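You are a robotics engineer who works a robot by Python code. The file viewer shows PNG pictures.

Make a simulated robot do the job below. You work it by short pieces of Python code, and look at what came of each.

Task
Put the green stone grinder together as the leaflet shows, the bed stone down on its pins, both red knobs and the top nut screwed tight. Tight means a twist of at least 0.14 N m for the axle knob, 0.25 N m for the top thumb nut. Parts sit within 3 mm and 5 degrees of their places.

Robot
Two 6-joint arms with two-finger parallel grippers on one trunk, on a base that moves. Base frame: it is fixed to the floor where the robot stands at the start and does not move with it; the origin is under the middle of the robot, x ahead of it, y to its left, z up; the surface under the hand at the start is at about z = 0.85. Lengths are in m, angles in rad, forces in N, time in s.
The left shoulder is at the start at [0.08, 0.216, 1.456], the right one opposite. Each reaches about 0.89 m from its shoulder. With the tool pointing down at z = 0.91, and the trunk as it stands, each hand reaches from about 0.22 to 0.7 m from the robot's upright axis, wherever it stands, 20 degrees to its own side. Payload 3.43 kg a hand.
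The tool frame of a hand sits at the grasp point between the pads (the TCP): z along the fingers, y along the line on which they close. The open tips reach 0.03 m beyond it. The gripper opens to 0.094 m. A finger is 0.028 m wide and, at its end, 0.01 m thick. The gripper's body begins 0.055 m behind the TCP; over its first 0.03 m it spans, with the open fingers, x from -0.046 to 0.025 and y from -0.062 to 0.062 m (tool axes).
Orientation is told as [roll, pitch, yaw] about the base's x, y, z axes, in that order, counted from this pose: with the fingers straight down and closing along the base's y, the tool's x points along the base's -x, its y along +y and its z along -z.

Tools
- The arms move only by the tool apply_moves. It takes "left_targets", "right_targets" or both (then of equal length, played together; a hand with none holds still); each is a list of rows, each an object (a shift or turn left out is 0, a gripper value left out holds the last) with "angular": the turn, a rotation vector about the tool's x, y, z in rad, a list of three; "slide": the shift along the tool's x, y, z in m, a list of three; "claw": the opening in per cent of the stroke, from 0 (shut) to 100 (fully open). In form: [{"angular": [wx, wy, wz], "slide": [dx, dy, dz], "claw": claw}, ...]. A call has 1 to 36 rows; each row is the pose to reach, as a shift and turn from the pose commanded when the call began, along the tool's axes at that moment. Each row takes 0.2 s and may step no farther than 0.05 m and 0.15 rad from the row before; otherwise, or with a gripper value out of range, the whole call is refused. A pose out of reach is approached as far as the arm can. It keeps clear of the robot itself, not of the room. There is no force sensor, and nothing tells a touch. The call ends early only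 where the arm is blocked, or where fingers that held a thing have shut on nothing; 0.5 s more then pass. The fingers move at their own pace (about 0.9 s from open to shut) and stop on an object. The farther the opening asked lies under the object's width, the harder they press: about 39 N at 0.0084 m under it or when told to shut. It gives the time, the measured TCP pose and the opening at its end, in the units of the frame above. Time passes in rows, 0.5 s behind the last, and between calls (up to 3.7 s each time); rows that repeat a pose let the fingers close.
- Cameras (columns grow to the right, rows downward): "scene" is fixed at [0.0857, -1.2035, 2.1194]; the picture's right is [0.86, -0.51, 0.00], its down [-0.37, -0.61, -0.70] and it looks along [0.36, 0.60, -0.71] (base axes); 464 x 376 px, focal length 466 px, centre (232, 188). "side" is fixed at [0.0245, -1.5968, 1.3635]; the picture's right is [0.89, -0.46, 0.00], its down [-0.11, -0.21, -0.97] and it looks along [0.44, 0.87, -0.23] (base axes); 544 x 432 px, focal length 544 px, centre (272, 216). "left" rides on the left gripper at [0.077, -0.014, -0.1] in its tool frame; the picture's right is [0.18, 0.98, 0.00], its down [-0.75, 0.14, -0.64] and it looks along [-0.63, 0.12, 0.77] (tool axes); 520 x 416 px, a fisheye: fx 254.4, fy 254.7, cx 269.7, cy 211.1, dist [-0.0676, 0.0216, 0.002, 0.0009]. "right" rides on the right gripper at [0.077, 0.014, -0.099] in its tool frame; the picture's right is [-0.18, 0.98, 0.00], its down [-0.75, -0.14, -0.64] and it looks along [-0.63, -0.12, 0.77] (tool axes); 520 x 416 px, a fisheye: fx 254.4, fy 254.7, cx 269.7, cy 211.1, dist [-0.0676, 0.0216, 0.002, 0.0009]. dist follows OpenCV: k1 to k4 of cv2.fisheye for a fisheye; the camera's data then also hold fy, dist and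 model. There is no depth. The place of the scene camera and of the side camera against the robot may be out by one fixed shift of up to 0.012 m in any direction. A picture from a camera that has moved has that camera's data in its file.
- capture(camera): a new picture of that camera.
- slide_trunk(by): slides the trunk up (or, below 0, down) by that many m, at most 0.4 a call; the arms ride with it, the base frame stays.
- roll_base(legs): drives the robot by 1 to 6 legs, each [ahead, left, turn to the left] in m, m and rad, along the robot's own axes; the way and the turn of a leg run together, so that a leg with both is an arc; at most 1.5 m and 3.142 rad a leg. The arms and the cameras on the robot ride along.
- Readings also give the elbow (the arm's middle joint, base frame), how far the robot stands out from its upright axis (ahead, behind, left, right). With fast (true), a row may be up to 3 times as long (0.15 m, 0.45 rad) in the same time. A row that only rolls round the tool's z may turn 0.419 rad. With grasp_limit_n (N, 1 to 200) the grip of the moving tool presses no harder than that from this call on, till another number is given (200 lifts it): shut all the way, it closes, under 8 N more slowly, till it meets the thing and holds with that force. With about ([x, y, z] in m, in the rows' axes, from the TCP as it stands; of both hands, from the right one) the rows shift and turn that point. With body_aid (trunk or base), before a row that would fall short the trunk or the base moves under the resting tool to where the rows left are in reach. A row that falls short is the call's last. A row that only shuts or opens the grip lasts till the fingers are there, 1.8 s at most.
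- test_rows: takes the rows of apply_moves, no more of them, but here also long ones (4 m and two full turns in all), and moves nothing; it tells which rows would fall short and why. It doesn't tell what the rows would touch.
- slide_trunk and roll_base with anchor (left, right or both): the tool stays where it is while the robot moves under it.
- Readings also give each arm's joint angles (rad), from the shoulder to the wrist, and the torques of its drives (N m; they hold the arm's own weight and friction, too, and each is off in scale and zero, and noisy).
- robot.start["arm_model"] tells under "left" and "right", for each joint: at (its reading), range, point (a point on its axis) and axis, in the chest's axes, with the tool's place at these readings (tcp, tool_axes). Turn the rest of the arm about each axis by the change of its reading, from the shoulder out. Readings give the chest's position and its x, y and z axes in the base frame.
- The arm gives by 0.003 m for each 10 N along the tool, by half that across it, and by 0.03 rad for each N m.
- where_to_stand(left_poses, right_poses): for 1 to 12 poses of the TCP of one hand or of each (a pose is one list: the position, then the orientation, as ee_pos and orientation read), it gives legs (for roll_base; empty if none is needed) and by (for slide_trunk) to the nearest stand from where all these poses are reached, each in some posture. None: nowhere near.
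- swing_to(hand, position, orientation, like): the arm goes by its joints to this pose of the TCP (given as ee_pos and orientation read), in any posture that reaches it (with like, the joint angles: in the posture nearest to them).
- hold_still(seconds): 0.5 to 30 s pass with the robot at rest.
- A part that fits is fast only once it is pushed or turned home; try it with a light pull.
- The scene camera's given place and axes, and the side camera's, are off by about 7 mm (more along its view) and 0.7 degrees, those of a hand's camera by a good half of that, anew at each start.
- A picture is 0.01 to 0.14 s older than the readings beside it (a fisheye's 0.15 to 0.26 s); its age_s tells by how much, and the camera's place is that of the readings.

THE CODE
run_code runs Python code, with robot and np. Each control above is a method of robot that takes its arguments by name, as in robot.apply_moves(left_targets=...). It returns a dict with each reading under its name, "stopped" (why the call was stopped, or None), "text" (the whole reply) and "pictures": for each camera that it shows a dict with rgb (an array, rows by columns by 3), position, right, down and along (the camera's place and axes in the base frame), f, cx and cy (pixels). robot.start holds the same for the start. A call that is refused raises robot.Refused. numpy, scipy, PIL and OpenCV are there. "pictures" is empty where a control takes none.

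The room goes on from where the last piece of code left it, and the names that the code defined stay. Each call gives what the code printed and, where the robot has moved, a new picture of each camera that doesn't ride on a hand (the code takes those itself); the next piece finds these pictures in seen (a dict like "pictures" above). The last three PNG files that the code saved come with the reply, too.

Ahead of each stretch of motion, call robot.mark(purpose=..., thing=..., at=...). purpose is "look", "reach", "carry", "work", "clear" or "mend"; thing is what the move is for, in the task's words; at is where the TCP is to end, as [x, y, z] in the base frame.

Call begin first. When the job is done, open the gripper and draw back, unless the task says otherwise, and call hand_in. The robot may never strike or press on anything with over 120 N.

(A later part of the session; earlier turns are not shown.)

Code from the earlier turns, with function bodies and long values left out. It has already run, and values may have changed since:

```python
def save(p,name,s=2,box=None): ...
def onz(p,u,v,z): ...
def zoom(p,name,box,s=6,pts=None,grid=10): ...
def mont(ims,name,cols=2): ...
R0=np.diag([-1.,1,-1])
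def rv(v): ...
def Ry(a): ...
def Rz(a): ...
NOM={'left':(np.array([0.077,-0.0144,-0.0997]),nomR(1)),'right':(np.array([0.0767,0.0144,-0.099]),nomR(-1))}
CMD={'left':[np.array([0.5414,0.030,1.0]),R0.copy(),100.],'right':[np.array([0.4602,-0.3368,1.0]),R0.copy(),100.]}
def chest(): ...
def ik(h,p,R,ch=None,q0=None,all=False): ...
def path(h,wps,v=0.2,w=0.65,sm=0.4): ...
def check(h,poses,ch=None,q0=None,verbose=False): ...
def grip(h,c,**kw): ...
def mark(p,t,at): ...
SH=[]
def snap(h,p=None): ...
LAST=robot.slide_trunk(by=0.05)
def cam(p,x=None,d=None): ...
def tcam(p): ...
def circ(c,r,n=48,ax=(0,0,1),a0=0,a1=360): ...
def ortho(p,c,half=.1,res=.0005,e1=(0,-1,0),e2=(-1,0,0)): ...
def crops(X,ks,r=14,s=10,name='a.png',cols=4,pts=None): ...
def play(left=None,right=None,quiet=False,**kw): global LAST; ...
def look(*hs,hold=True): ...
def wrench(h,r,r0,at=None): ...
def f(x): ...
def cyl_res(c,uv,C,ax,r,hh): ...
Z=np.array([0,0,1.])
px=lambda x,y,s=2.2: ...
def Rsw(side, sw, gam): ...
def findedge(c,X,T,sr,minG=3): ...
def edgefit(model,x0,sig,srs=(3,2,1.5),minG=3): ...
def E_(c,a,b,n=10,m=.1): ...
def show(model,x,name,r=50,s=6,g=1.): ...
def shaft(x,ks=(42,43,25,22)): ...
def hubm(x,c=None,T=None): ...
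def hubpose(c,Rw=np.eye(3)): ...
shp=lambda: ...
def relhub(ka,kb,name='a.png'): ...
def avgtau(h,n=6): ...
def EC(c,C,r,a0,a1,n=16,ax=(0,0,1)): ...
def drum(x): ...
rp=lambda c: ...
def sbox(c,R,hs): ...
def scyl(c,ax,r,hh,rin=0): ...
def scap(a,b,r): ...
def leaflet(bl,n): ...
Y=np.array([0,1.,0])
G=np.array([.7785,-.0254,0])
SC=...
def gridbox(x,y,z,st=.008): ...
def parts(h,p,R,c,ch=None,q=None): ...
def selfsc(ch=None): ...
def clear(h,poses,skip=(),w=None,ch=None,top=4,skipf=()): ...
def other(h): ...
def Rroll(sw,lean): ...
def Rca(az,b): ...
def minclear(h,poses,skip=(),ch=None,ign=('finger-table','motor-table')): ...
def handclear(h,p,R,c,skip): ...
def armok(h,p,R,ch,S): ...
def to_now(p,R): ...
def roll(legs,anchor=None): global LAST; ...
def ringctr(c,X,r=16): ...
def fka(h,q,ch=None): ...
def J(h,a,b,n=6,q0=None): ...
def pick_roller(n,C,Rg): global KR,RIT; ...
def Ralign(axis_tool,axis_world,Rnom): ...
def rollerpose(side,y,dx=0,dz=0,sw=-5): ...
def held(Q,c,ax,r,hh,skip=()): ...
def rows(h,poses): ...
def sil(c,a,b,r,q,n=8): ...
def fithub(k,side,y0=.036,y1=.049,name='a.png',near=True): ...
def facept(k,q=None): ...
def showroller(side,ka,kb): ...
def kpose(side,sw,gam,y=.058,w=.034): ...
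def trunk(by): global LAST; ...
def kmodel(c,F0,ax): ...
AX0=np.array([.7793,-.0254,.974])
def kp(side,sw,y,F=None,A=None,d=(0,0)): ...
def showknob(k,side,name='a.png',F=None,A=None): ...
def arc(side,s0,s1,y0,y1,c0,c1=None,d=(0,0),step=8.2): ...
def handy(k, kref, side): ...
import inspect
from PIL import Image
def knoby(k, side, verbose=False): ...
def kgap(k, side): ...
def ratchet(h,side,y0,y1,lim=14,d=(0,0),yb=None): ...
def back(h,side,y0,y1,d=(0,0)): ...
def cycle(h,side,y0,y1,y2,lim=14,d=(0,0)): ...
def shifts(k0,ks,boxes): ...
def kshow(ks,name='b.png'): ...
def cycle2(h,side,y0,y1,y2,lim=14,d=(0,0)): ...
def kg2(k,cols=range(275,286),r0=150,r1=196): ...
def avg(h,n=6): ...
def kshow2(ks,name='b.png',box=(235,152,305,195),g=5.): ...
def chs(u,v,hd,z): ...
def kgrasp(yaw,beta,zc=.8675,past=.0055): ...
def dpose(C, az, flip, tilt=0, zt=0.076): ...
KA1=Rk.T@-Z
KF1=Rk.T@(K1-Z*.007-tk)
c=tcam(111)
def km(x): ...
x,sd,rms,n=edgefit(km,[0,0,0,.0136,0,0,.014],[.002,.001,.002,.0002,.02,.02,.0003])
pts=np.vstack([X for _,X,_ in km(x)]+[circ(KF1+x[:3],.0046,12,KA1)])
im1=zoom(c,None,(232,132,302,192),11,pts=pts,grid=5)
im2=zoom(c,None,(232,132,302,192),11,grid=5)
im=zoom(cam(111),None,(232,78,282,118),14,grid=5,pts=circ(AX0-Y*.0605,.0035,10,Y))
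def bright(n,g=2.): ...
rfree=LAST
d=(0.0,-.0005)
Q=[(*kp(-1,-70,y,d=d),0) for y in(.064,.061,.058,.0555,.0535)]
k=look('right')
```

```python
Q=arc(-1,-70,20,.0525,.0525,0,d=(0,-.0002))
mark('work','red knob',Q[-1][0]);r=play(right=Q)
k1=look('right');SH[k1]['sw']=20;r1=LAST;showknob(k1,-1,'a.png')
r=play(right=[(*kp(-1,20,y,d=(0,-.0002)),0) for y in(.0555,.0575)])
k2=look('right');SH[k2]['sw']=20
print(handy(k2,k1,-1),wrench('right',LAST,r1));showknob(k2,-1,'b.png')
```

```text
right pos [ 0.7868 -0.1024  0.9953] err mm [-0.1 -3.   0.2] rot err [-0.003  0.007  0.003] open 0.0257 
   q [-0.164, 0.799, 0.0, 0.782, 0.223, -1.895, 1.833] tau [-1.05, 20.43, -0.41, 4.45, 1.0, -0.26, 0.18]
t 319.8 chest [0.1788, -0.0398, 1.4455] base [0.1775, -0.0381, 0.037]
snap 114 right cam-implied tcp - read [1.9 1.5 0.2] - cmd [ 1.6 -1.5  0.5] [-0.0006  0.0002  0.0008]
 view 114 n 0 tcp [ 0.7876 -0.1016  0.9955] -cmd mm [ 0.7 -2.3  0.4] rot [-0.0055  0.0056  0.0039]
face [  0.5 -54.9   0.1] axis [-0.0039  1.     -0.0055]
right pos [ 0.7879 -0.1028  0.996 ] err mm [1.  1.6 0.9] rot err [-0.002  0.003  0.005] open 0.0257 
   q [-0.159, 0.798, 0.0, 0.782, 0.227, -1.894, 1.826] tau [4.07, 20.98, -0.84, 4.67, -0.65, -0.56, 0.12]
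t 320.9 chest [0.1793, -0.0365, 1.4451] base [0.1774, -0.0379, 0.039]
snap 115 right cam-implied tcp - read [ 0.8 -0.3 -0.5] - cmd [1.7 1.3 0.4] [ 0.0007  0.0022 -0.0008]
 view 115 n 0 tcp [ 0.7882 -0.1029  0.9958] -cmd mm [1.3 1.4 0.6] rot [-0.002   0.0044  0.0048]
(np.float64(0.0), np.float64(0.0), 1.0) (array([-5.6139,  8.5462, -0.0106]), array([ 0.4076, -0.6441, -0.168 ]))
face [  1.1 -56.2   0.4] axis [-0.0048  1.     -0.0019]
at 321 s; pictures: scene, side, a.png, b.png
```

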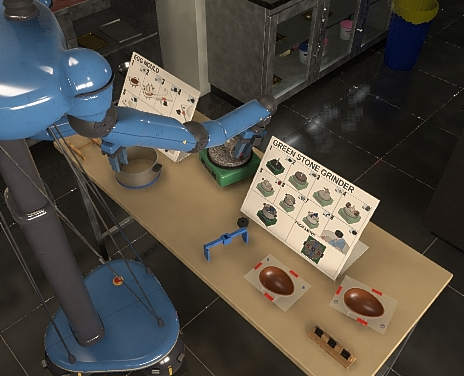

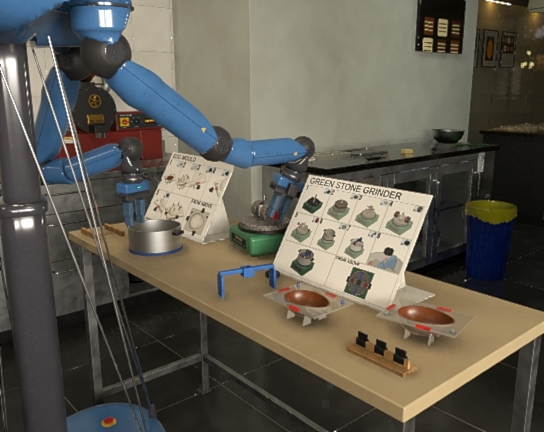

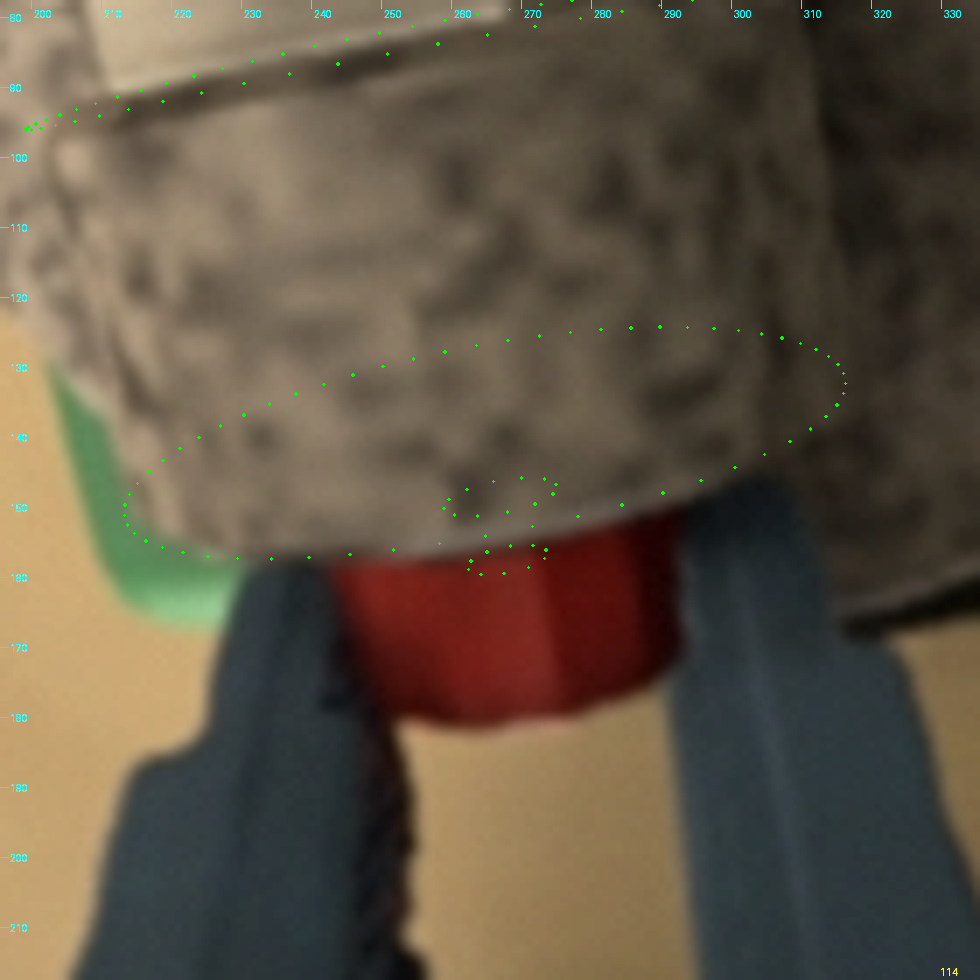

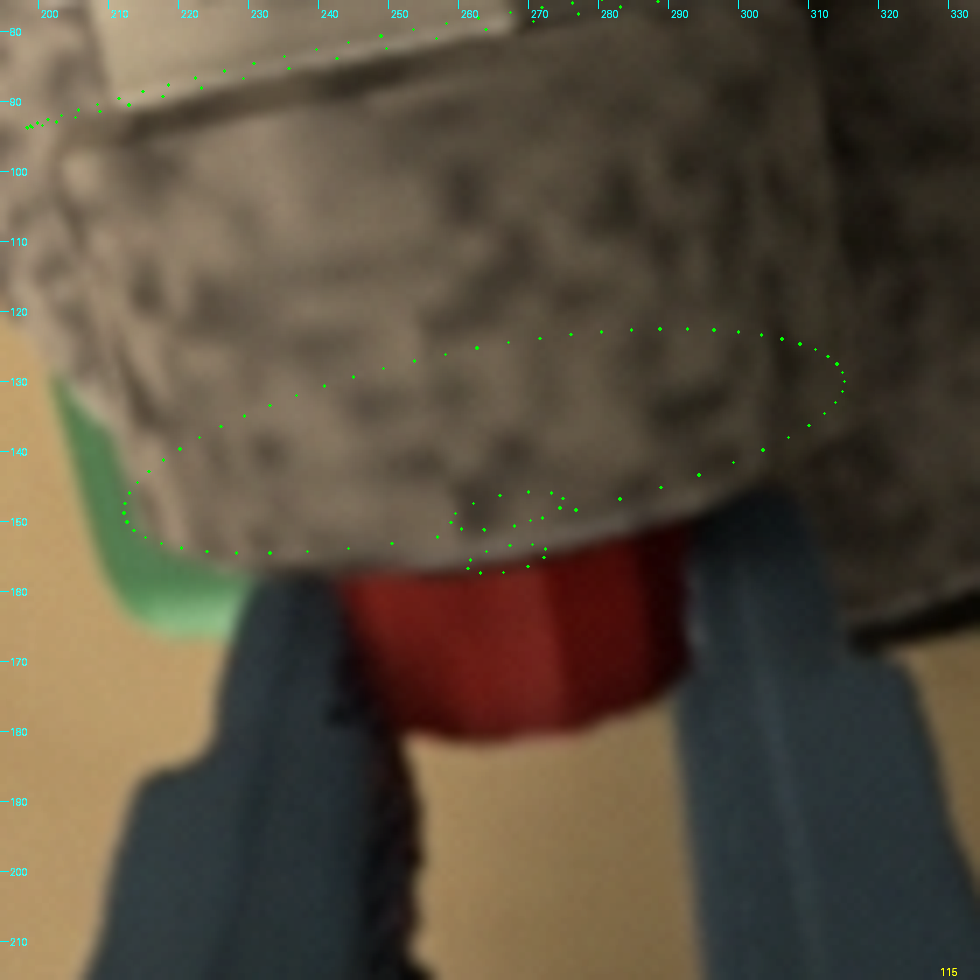

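```python
d=(.0002,0)
Q=[(*kp(-1,20,.0552,d=d),0)]+back('right',-1,.0552,.0545,d);mark('work','red knob',Q[-1][0]);play(right=Q,quiet=True)
k=snap('right')['id'];SH[k]['sw']=-70;KR=[k];print(np.array(kgap(k,-1)))
y=.0545
for i in range(5):
    KR.append(cycle('right',-1,y,y-.0004,y-.0003,d=d));y-=.0003
    if np.isnan(kgap(KR[-1],-1)[2]): break
def kshow3(ks,name='b.png',g=1.8):
    mont([zoom(np.clip(SH[k]['rgb'].astype(float)*g,0,255),None,(228,142,308,192),5) for k in ks],name,min(3,len(ks)))
kshow3(KR)
```

```text
snap 116 right cam-implied tcp - read [-0.6 -0.1  1.6] - cmd [ 0.4 -1.1 -0.5] [-0.0029  0.0033 -0.0017]
[69.68 55.21 14.47]
snap 117 right cam-implied tcp - read [ 0.5 -0.3  2.7] - cmd [ 0.8 -0.5  1.5] [-0.0019 -0.002  -0.0023]
t 331.5 open 0.0331 gap [68.29 54.63 13.65]
snap 118 right cam-implied tcp - read [ 1.5  0.7 -0.2] - cmd [ 1.9 -0.6 -0.7] [-0.0016 -0.0002 -0.001 ]
t 338.1 open 0.0331 gap [68.72 55.22 13.51]
snap 119 right cam-implied tcp - read [0.5 0.6 0.5] - cmd [ 0.2 -1.   0.6] [-0.0003  0.0033 -0.0009]
t 344.5 open 0.0331 gap [69.38 56.08 13.3 ]
snap 120 right cam-implied tcp - read [0.6 1.3 0.8] - cmd [1.4 0.5 1.3] [-0.0015 -0.0009 -0.0016]
t 351.4 open 0.0331 gap [67.59 55.13 12.46]
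snap 121 right cam-implied tcp - read [ 0.8  0.4 -0.1] - cmd [ 1.3 -0.8  0.9] [-0.0023 -0.003  -0.003 ]
t 358.1 open 0.0331 gap [67.93 55.34 12.58]
at 358 s; pictures: scene, side, b.png
```

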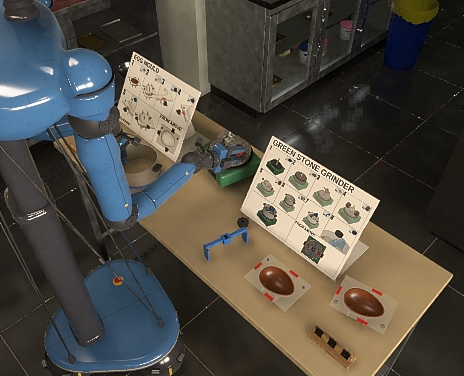

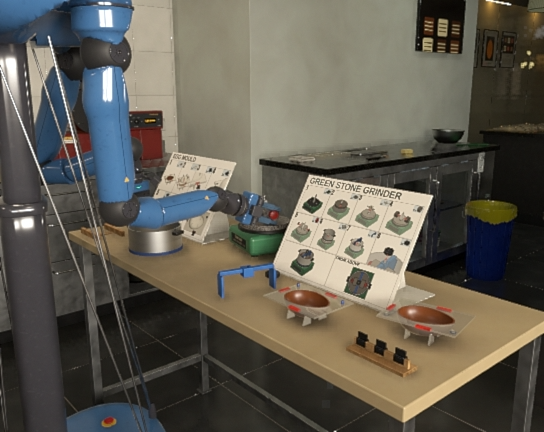

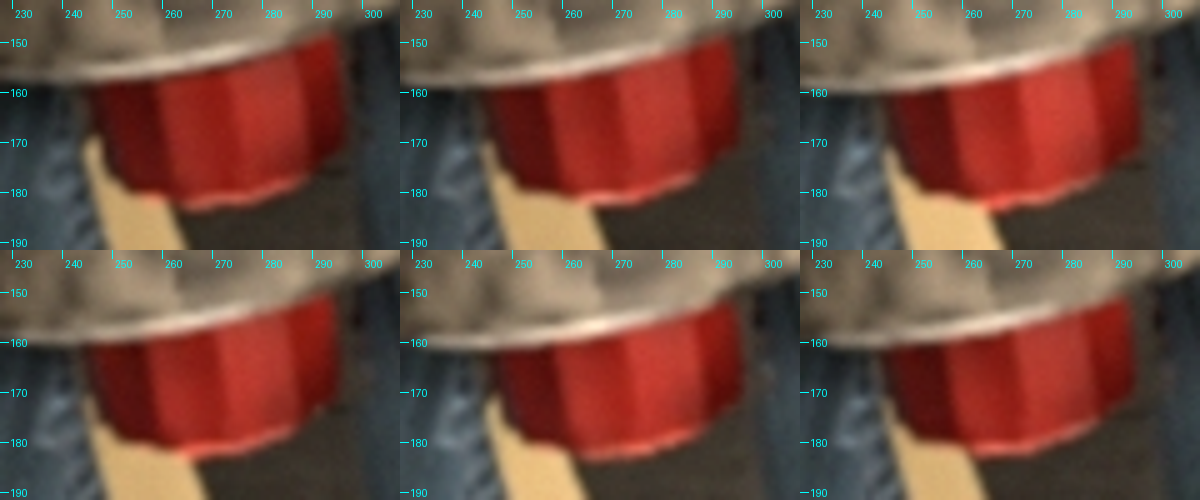

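```python
for i in range(6):
    KR.append(cycle('right',-1,y,y-.0003,y-.00028,d=d));y-=.00028
print(y);kshow3(KR[-6:])
```

```text
snap 122 right cam-implied tcp - read [ 2.2 -1.  -0. ] - cmd [ 1.9 -1.6 -0.4] [ 0.0012 -0.      0.0001]
t 364.6 open 0.0331 gap [66.51 54.21 12.3 ]
snap 123 right cam-implied tcp - read [ 0.9 -0.8 -0.4] - cmd [ 1.4 -1.6 -0.3] [-0.0002 -0.0017  0.0004]
t 371.3 open 0.0331 gap [67.03 55.59 11.44]
snap 124 right cam-implied tcp - read [1.6 0.1 1.4] - cmd [ 1.6  0.5 -0.3] [-0.0009  0.0002 -0.0018]
t 377.9 open 0.0331 gap [65.22 53.91 11.31]
snap 125 right cam-implied tcp - read [ 1.7 -0.7  0.5] - cmd [ 1.3 -0.7 -0.9] [-0.0016 -0.0004 -0.0011]
t 384.6 open 0.0328 gap [66.63 55.45 11.19]
snap 126 right cam-implied tcp - read [ 0.6  1.2 -0.1] - cmd [ 0.6 -0.7  0.8] [-0.0017  0.0016 -0.0017]
t 391.5 open 0.033 gap [65.35 54.7  10.65]
snap 127 right cam-implied tcp - read [-0.8  1.3  0.2] - cmd [-0.  -0.6  0.1] [ 0.0005 -0.0008 -0.0023]
t 398.7 open 0.0333 gap [66.34 56.07 10.27]
0.05131999999999998
at 399 s; pictures: scene, side, b.png
```

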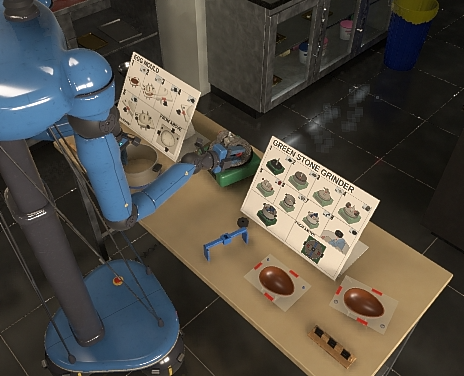

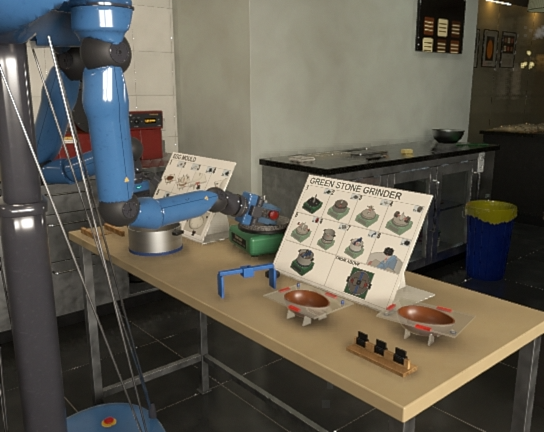

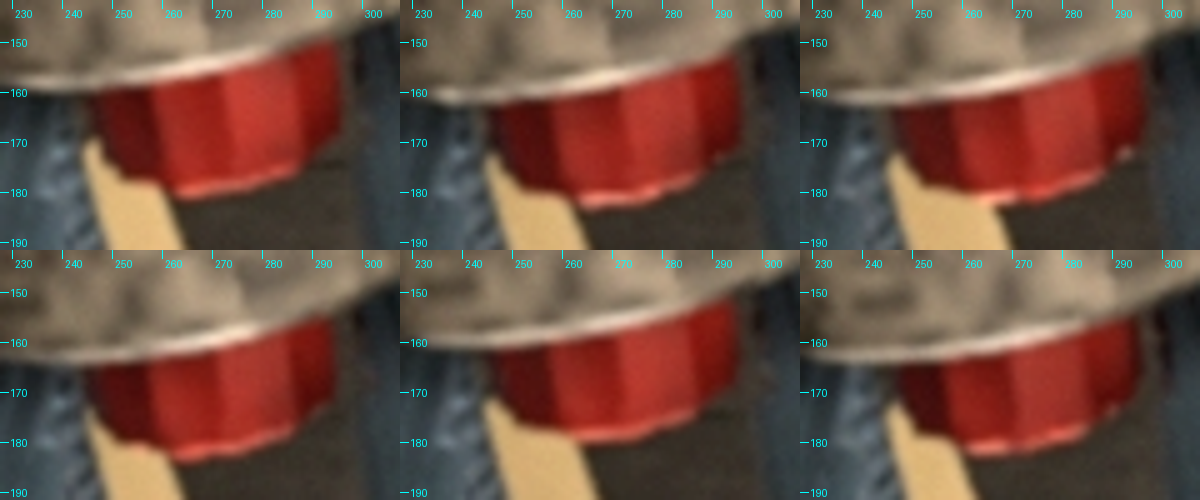

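```python
def cyc(h,side,y0,y1,y2,lim,d):
    s0,s1=(20,-70) if side==1 else(-70,20)
    Q=[(*kp(side,s0,y0,d=d),CMD[h][2])]*(np.linalg.norm(kp(side,s0,y0,d=d)[0]-CMD[h][0])>1e-4)
    if Q: play(**{h:Q},quiet=True)
    return cycle2(h,side,y0,y1,y2,lim,d)
KR.append(cycle2('right',-1,y,.0515,.052,24,d));y=.052
kshow3([KR[-2],KR[-1]-1,KR[-1]])
```

```text
right pos [ 0.7873 -0.1005  0.9959] err mm [ 0.2 -2.1  0.6] rot err [-0.003 -0.003 -0.002] open 0.0266 
   q [-0.166, 0.791, 0.0, 0.798, 0.227, -1.892, 1.841] tau [0.73, 22.76, -0.72, 5.2, 0.48, -0.64, 0.23]
t 402.9 chest [0.1774, -0.0387, 1.4458] base [0.1774, -0.0381, 0.037]
snap 128 right cam-implied tcp - read [1.3 1.2 0.8] - cmd [ 1.5 -1.   1.4] [-0.0025  0.0016  0.003 ]
snap 129 right cam-implied tcp - read [ 1.3 -0.2  0. ] - cmd [ 1.6 -0.9  0.6] [-0.0029  0.001  -0.0005]
t 406.2 open 0.0327 gap [65.89 55.28 10.61]
at 406 s; pictures: scene, side, b.png
```

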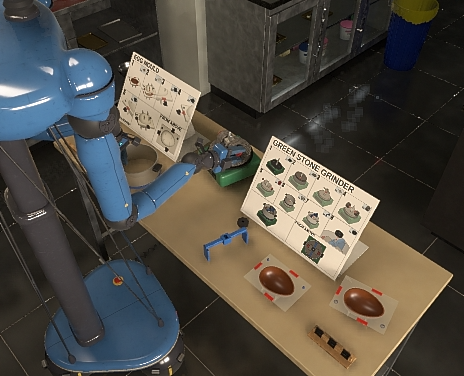

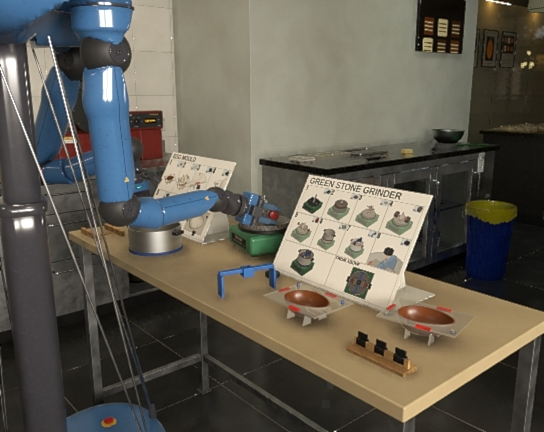

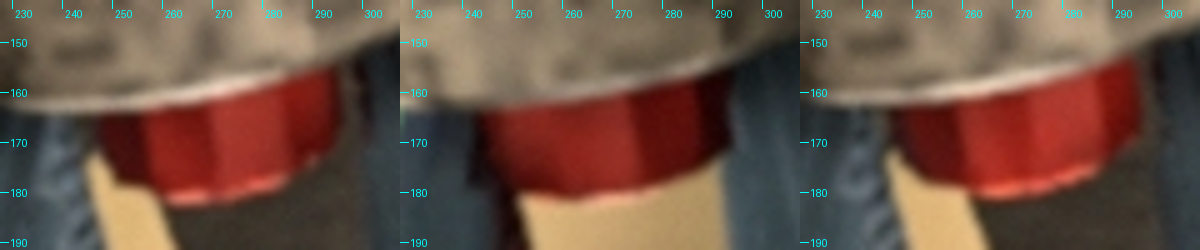

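```python
Q=[(CMD['right'][0],CMD['right'][1],0)]+arc(-1,-70,-25,.052,.0518,0,d=d)
mark('work','red knob',Q[-1][0]);r=play(right=Q,grasp_limit_n=24)
ke=snap('right')['id'];SH[ke]['sw']=-25
kshow3([113,KR[-1],ke])
```

```text
right pos [ 0.769  -0.0994  0.9952] err mm [-0.8 -0.7  0.7] rot err [-0.002 -0.002 -0.   ] open 0.0268 
   q [-0.246, 0.244, 0.0, 1.677, 0.026, -1.461, 1.82] tau [0.85, 14.01, -0.77, 5.26, 0.47, 0.11, 0.26]
t 408.9 chest [0.1777, -0.039, 1.4458] base [0.1775, -0.0381, 0.037]
snap 130 right cam-implied tcp - read [ 1.7  0.5 -0.4] - cmd [ 0.9 -0.3  0.3] [-0.0022  0.0022 -0.0007]
at 409 s; pictures: scene, side, b.png
```

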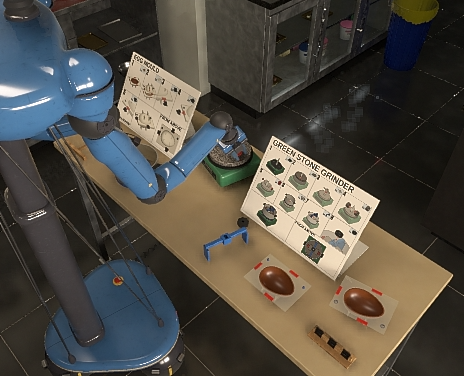

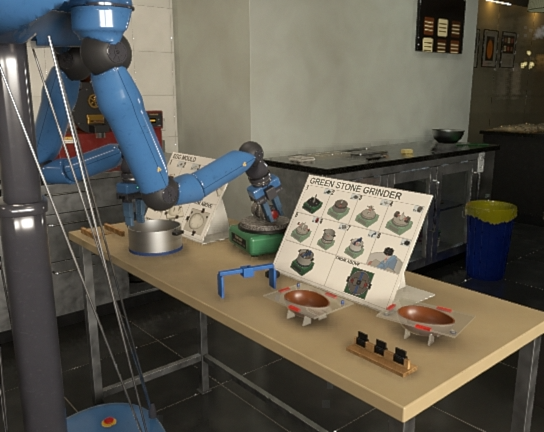

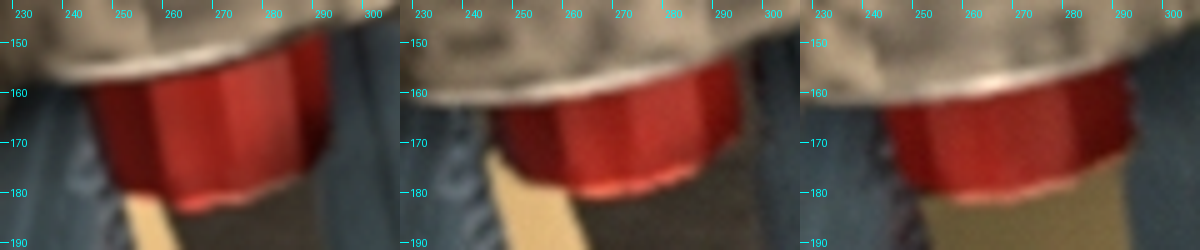

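```python
Q=arc(-1,-25,-5,.0518,.0518,0,d=d,step=5)
mark('work','red knob',Q[-1][0]);r=play(right=Q,grasp_limit_n=27)
kf=snap('right')['id'];SH[kf]['sw']=-5;SH[kf]['rgb']=avg('right').astype(np.uint8)
kshow3([KR[-1],ke,kf],g=2.2);save(SH[kf],'a.png',2)
```

```text
right pos [ 0.7775 -0.1001  0.9961] err mm [ 0.1 -1.4 -0.5] rot err [-0.003 -0.009 -0.001] open 0.0271 
   q [-0.204, 0.456, 0.0, 1.424, 0.126, -1.752, 1.833] tau [1.95, 18.16, -0.83, 5.35, 0.41, 0.15, 0.26]
t 410.3 chest [0.1774, -0.0388, 1.4458] base [0.1774, -0.0381, 0.037]
snap 131 right cam-implied tcp - read [ 1.1 -0.   0.6] - cmd [ 1.2 -1.5  0.1] [-0.0004  0.0015  0.0033]
at 410 s; pictures: scene, side, b.png, a.png
```

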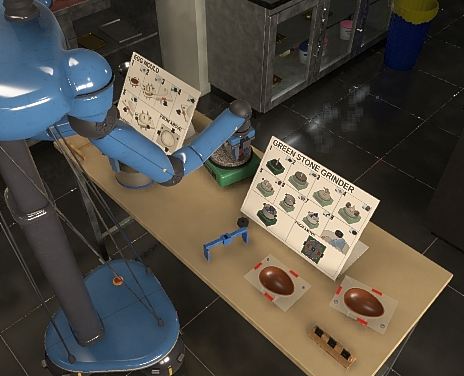

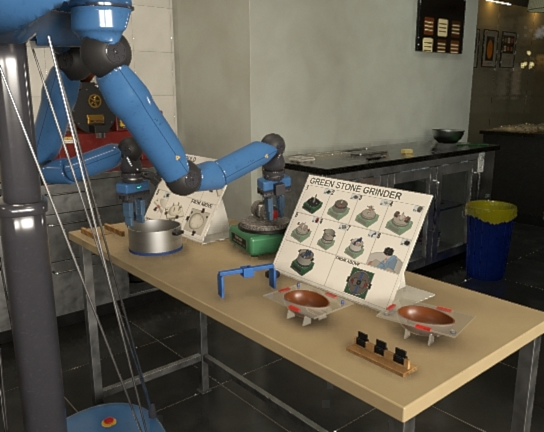

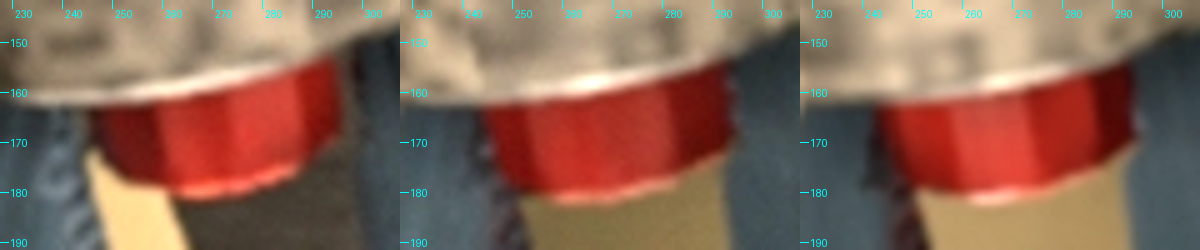

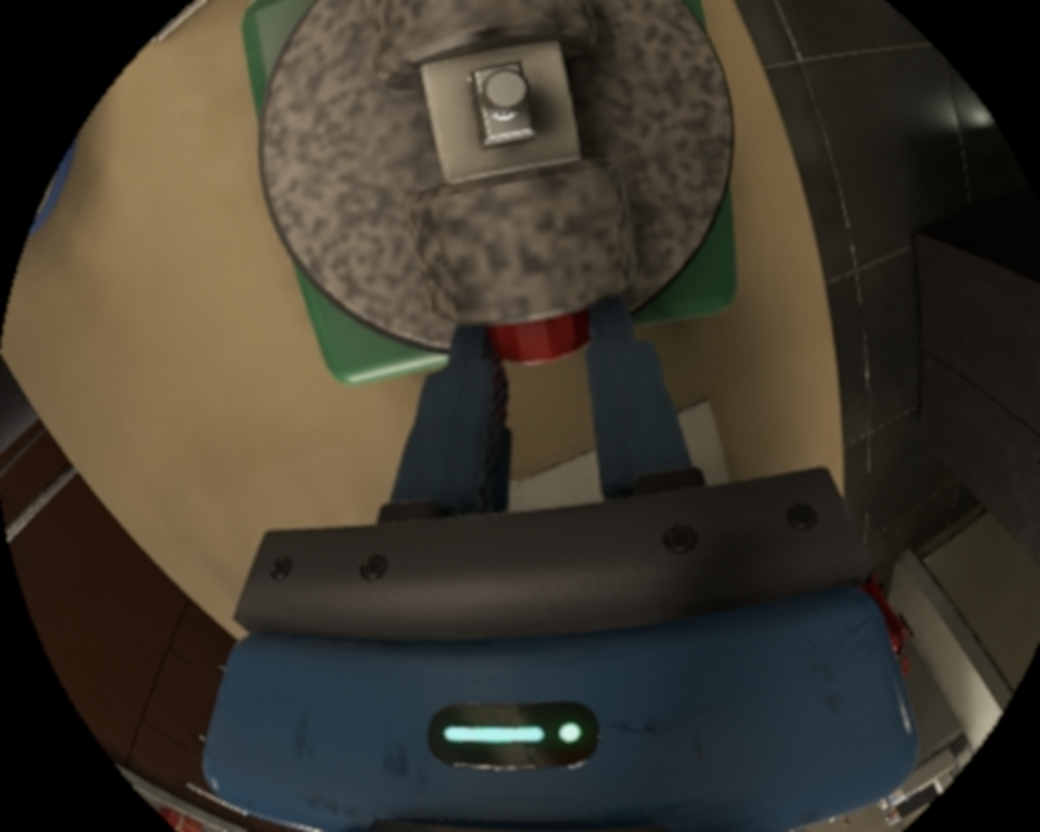

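```python
SC['knobR']=scyl(AX0-Y*.0578,Y,.014,.007)
SCR=np.array([.5604,-.367,.917]);p0,Rr,_=CMD['right']
ph=SCR+[.033,0,.053];Rh=Rz(-1)@R0
W=[(p0,Rr,40),(p0+[-.002,-.004,.03],Rr,40,.1),([.72,-.135,1.035],Ry(-25)@Rz(-80)@Ry(-8)@R0,40),([.63,-.24,1.01],Ry(-20)@Rz(-40)@R0,36),(ph,Rh,32)]
Q=path('right',W);Q=[(q[0],q[1],max(q[2],40 if i<5 else 0)) for i,q in enumerate(Q[1:])];other('right');print(len(Q),check('right',Q),clear('right',Q,top=8))
cp,cR=chest();chU=(cp+[0,0,.06],cR)
for z in(1.13,1.11,1.08,1.05,1.03):
    print(z,[ (dx,np.round(ik('right',np.array([G[0]+dx,G[1],z]),R0,chU)[1],2)) for dx in(-.1,-.033,0,.033)])
```

```text
20 (np.float64(0.032), np.float64(0.18), array([ 0.3756,  0.0126,  0.    ,  1.9623, -0.    , -1.975 , -0.3213])) finger-knobR 5@1, finger-rollerR 6@0, finger-axle 13@1, finger-stone 19@0, finger-scraper 24@19, finger-plate 35@0, finger-hub 40@0, finger-base 43@0
1.13 [(-0.1, np.float64(-0.14)), (-0.033, np.float64(-0.03)), (0, np.float64(0.04)), (0.033, np.float64(0.12))]
1.11 [(-0.1, np.float64(-0.09)), (-0.033, np.float64(0.02)), (0, np.float64(0.09)), (0.033, np.float64(0.17))]
1.08 [(-0.1, np.float64(-0.0)), (-0.033, np.float64(0.1)), (0, np.float64(0.17)), (0.033, np.float64(0.25))]
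1.05 [(-0.1, np.float64(0.08)), (-0.033, np.float64(0.18)), (0, np.float64(0.25)), (0.033, np.float64(0.21))]
1.03 [(-0.1, np.float64(0.14)), (-0.033, np.float64(0.24)), (0, np.float64(0.31)), (0.033, np.float64(0.17))]
at 410 s; pictures: none, as the robot has not moved
```

```python
mark('clear','red knob',ph);grip('right',40,quiet=True,grasp_limit_n=200)
# pose on the way from which the camera sees the right knob's face edge-on
for i,q in enumerate(Q[:9]): print(i,q[0],(q[0]+q[1]@NOM['right'][0]-AX0))
i0=int(np.argmin([abs((q[0]+q[1]@NOM['right'][0]-AX0)[1]+.051) for q in Q[:9]]))
r=play(right=Q[:i0+1]);k=look('right');SH[k]['rgb']=avg('right').astype(np.uint8);Qrest=Q[i0+1:]
save(SH[k],'b.png',2);crops(AX0-Y*.05,[k],r=55,s=9,name='a.png',cols=1,pts=np.vstack([circ(AX0-Y*.0505,.014,24,Y),circ(AX0-Y*.0645,.014,24,Y)]));bright('a.png',1.4)
```

```text
0 [ 0.7774 -0.0987  0.9971] [ 0.0028 -0.0125  0.1334]
1 [ 0.7768 -0.0997  1.0047] [ 0.0023 -0.0135  0.141 ]
2 [ 0.7739 -0.1027  1.0185] [-0.0024 -0.0151  0.154 ]
3 [ 0.765  -0.1087  1.0275] [-0.0182 -0.0157  0.1599]
4 [ 0.7515 -0.1166  1.0302] [-0.0427 -0.0156  0.156 ]
5 [ 0.7375 -0.1248  1.0323] [-0.0674 -0.0164  0.1497]
6 [ 0.7233 -0.1346  1.0334] [-0.0916 -0.0211  0.1423]
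7 [ 0.7082 -0.149   1.0316] [-0.1158 -0.0351  0.1355]
8 [ 0.6925 -0.1671  1.0274] [-0.1399 -0.0568  0.13  ]
right pos [ 0.6917 -0.1681  1.0264] err mm [-0.8 -1.  -1. ] rot err [-0.004 -0.004  0.002] open 0.0382 
   q [-0.255, 0.061, 0.0, 2.028, -0.213, -1.684, 1.426] tau [0.92, 10.39, -0.49, 4.47, -0.24, 0.3, 0.17]
t 413.6 chest [0.1776, -0.0388, 1.4458] base [0.1774, -0.0381, 0.037]
snap 132 right cam-implied tcp - read [-0.1  0.7  0.9] - cmd [-1.1 -0.3 -0. ] [-0.0034  0.0017 -0.0019]
 view 132 n 4 tcp [ 0.6914 -0.1676  1.0266] -cmd mm [-1.2 -0.6 -0.8] rot [-0.0056 -0.0032 -0.0003]
at 414 s; pictures: scene, side, b.png, a.png
```

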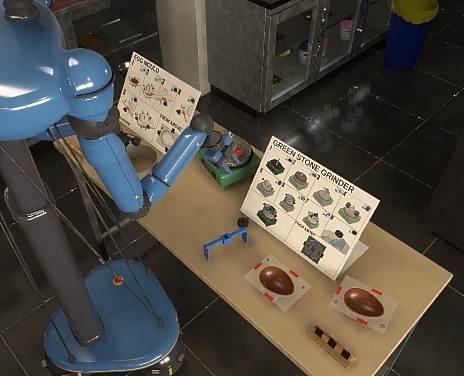

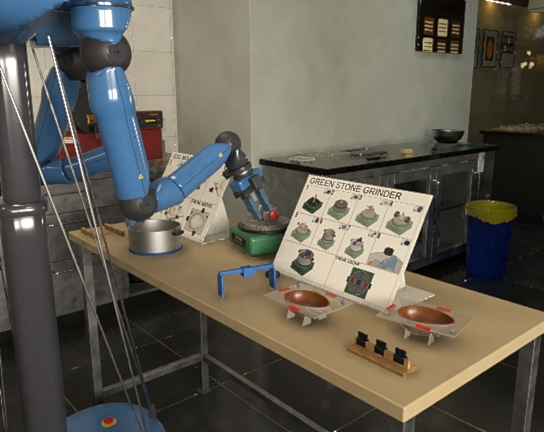

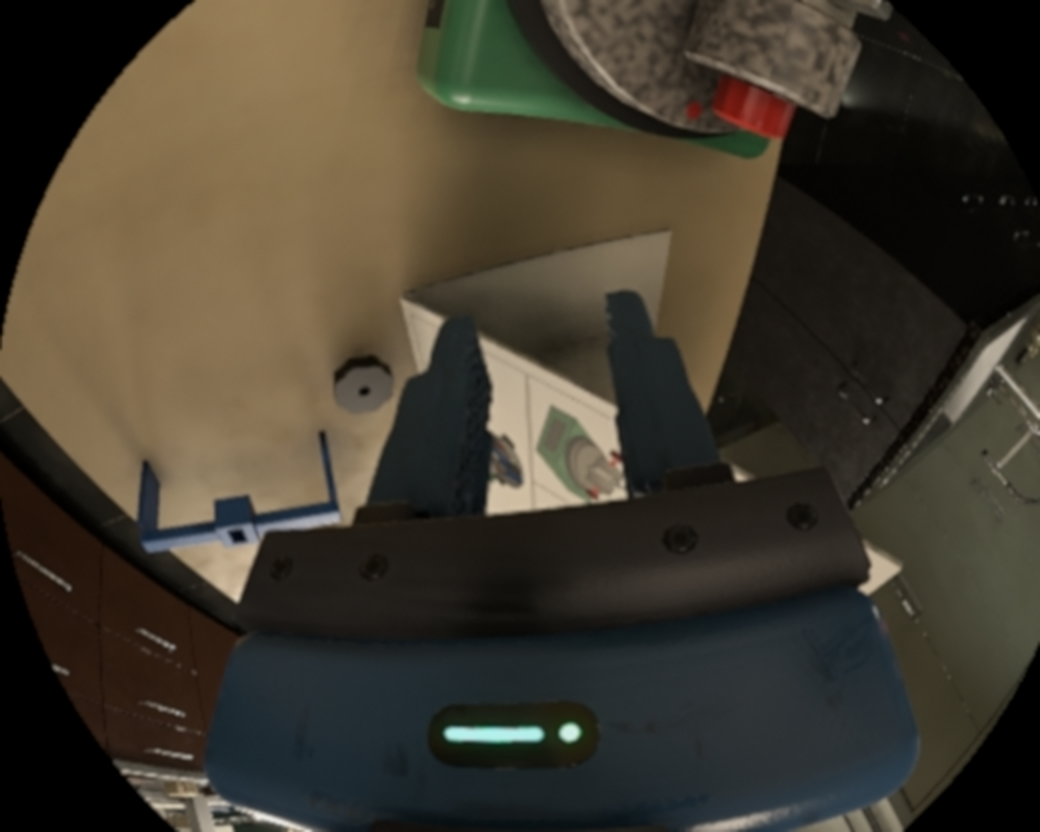

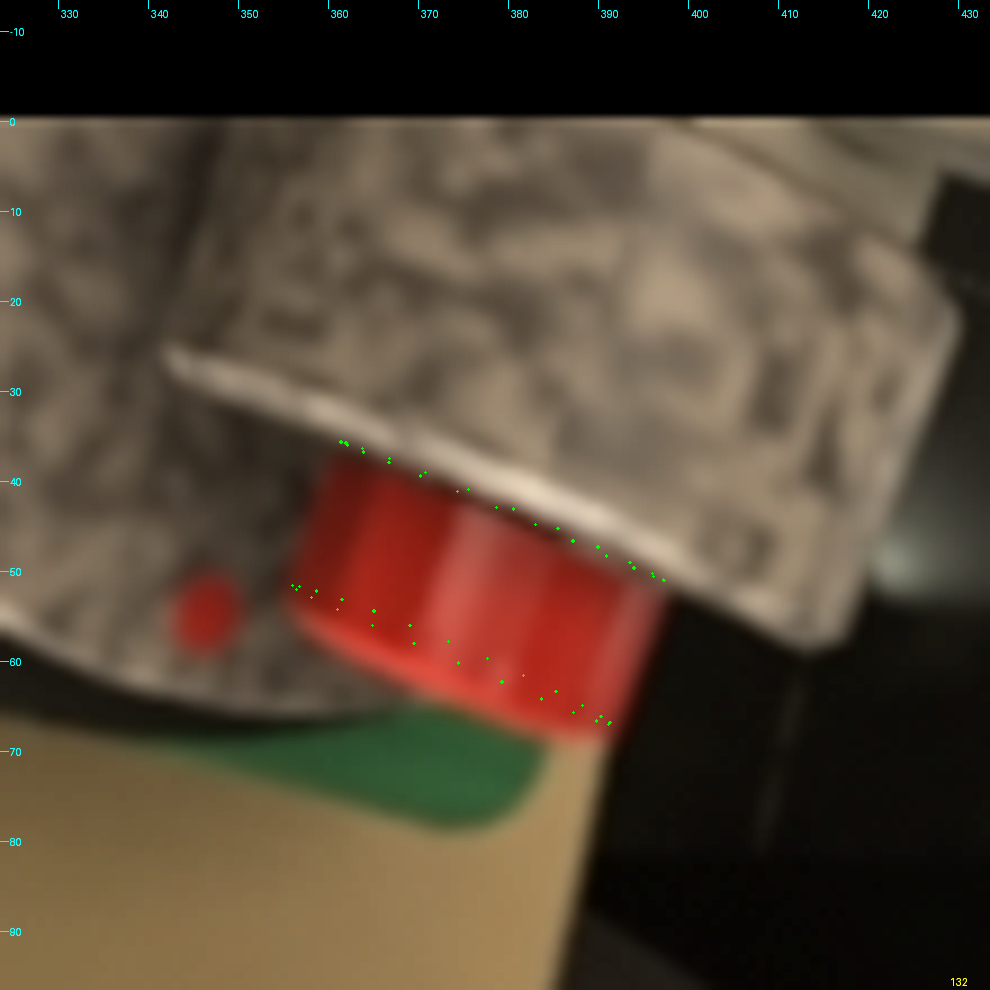

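```python
mark('reach','scraper',ph);r=play(right=Qrest)
kl,kr=look('left','right');SH[kr]['rgb']=avg('right').astype(np.uint8);SH[kl]['rgb']=avg('left').astype(np.uint8)
zoom(cam(kr),'b.png',(130,0,400,260),4,grid=20,pts=np.array([SCR]))
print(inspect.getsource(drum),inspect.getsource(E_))
def dm(x):
    C=np.array([x[0],x[1],.85]);o=[]
    for k in(106,kl):
        c=cam(k);o+=[EC(c,C+Z*x[4],x[2],-150,150,40),EC(c,C+Z*x[4],x[3],-150,150,40)]
    return o
x,sd,rms,n=edgefit(dm,[.4525,.1298,.0823,.0855,.078],[.003,.003,.001,.001,.002]);print(np.round(x,4),np.round(sd*1e3,2),rms,n)
zoom(cam(kl),'a.png',(50,0,300,250),5,grid=20,pts=np.vstack([X for _,X,_ in dm(x)]+[circ([x[0],x[1],.85],x[2],40)]));bright('a.png',1.3)
```

```text
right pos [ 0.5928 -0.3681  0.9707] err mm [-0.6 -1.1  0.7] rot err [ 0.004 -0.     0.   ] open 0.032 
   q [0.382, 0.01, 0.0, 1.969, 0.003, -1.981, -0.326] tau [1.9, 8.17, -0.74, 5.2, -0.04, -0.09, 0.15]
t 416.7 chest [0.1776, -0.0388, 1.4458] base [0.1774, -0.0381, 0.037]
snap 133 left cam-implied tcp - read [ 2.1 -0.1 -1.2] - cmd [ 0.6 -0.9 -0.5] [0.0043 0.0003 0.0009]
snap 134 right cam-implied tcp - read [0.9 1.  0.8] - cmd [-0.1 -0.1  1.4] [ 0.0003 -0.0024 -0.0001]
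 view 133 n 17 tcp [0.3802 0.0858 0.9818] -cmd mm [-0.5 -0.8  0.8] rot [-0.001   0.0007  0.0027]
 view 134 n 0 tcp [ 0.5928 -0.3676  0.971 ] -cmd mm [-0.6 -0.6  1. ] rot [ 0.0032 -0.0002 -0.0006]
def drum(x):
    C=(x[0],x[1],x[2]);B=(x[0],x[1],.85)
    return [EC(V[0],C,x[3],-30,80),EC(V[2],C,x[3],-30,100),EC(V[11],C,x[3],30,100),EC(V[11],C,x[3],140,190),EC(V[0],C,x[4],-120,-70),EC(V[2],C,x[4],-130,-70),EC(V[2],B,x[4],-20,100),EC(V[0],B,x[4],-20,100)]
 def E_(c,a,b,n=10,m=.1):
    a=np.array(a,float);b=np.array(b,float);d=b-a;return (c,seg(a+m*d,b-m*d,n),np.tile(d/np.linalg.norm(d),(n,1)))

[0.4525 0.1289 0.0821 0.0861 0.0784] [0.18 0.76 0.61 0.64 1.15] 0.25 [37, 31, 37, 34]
at 417 s; pictures: scene, side, b.png, a.png
```

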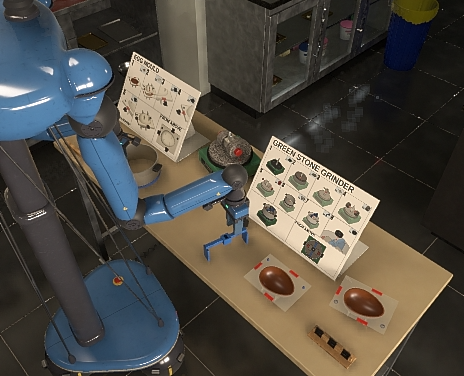

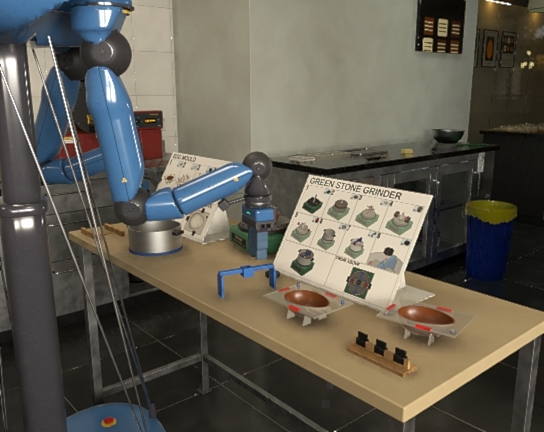

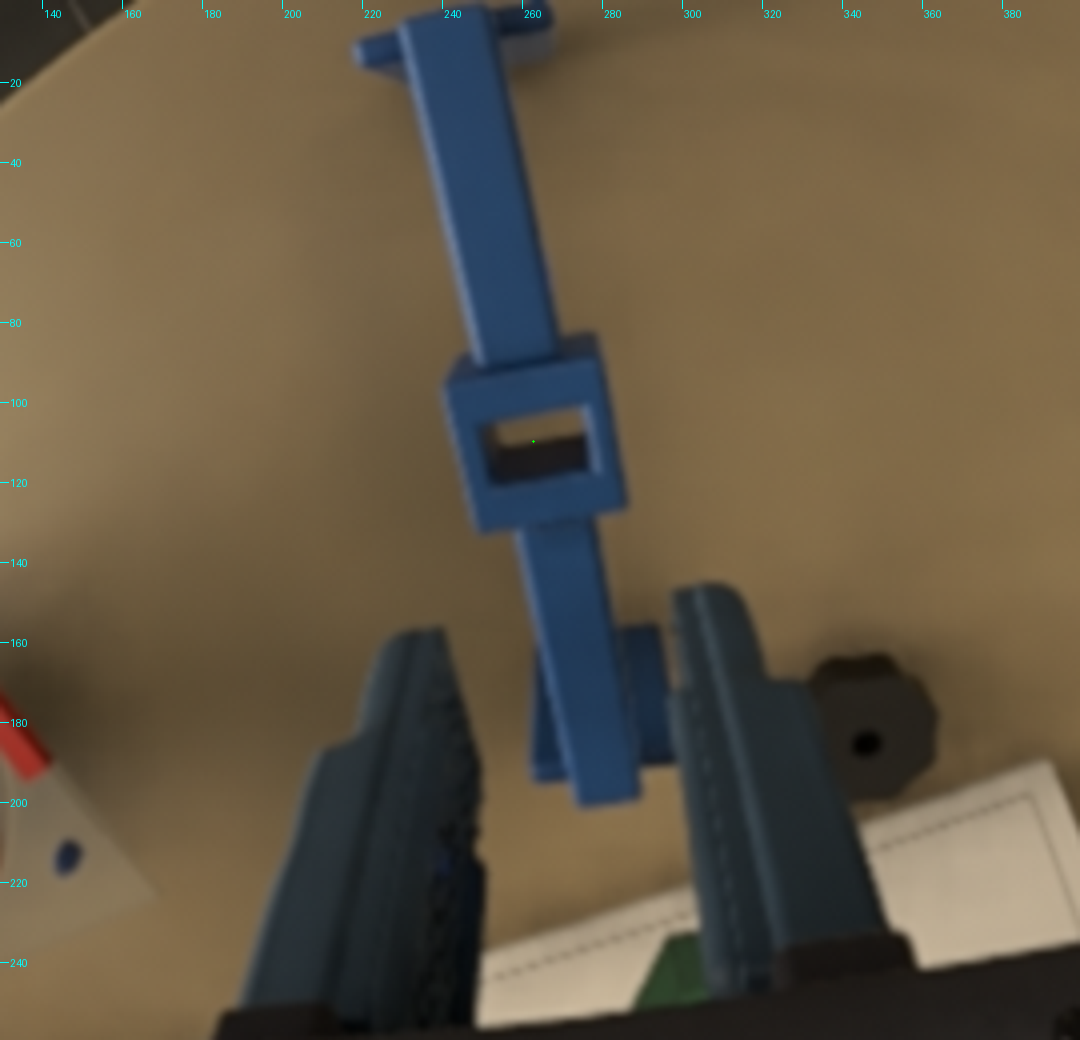

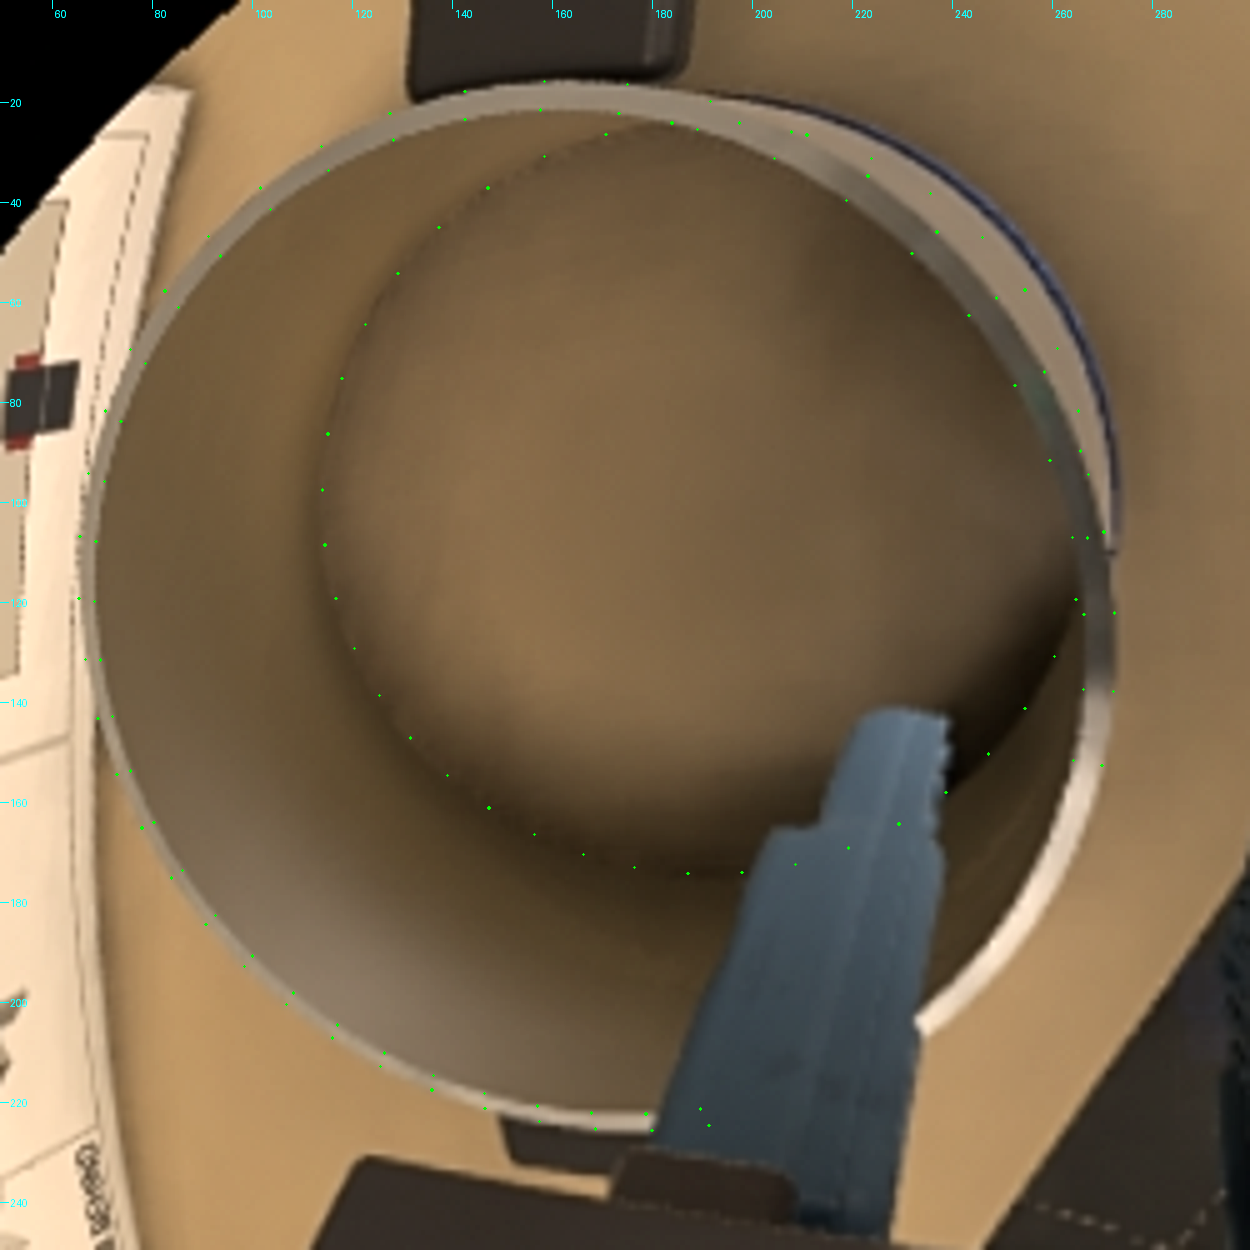

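```python
DC=np.array([x[0],x[1],.85]);c=cam(kl)
az=lambda P:np.degrees(np.arctan2(P[1]-DC[1],P[0]-DC[0]))
for z in(.918,.922):
    a_,b_=onz(c,131,12,z),onz(c,181.5,8,z);print(z,az(a_),az(b_),az((a_+b_)/2),np.linalg.norm(a_-b_),az(onz(c,151,230,z)))
Image.fromarray(ortho(c,DC+Z*.071,.12,.0003,Rz(-59+90)@[1,0,0],Rz(-59)@[1,0,0])).save('a.png');bright('a.png',1.5)
def smod(x,ks=(105,134,107)):
    C=np.array(x[:3]);R=Rz(x[3]);bx,by,sx,sy,w,dz,hb,L,tb=x[4:]
    P=lambda a,b,z=0:C+R@[a,b,z];o=[]
    for k in ks:
        c=cam(k)
        if k!=107:
            for hx,hy in((bx,by),(sx,sy)):
                o+=[E_(c,P(-hx,-hy),P(hx,-hy),5,.2),E_(c,P(-hx,hy),P(hx,hy),5,.2)]
            o+=[E_(c,P(-sx,-sy),P(-sx,sy),5,.2),E_(c,P(sx,-sy),P(sx,sy),5,.2)]
        if k==134:
            for s in(-1,1):
                o+=[E_(c,P(s*.02,t*w,-dz),P(s*.04,t*w,-dz),6) for t in(-1,1)]+[E_(c,P(s*bx,t*.007),P(s*bx,t*by),3,.2) for t in(-1,1)]
            o+=[E_(c,P(-.04,t*w,-dz),P(-.06,t*w,-dz),6) for t in(-1,1)]+[E_(c,P(L,-w,-dz),P(L,w,-dz),4,.2)]
        if k==105: o+=[E_(c,P(-bx,by,-hb),P(bx,by,-hb),6),E_(c,P(-.07,-w,-dz),P(-.02,-w,-dz)),E_(c,P(.07,-w,-dz),P(.02,-w,-dz)),E_(c,P(-.06,w,-dz-tb),P(-.02,w,-dz-tb))]
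        if k==107: o+=[E_(c,P(-bx,-by,-hb),P(bx,-by,-hb),6),E_(c,P(-bx,-by,-hb),P(-bx,by,-hb),6),E_(c,P(-.06,-w,-dz-tb),P(-.025,-w,-dz-tb))]
    return o
xs,sd,rms,n=edgefit(smod,[.5604,-.3665,.917,-1,.012,.012,.0055,.0085,.0058,.002,.022,.077,.008],[.002,.002,.002,1,.001,.001,.001,.001,.001,.001,.003,.002,.002]);print(np.round(xs,4),np.round(sd*1e3,2),rms)
show(smod,xs,'b.png',r=85,s=3)
```

```text
0.918 -43.72270320953899 -66.68809564747512 -55.06351678702356 0.03739564328044163 113.01854718081252
0.922 -45.03751104181371 -67.59788201810592 -56.22526985557172 0.03648675516410758 113.82275069730031
[ 0.5609 -0.3662  0.9188 -1.5983  0.0133  0.0121  0.0055  0.0083  0.0063  0.0035  0.0247  0.0758  0.0098] [ 0.1   0.09  0.19 98.59  0.12  0.11  0.1   0.12  0.08  0.22  0.26  0.31  0.28] 0.5
at 417 s; pictures: a.png, b.png
```

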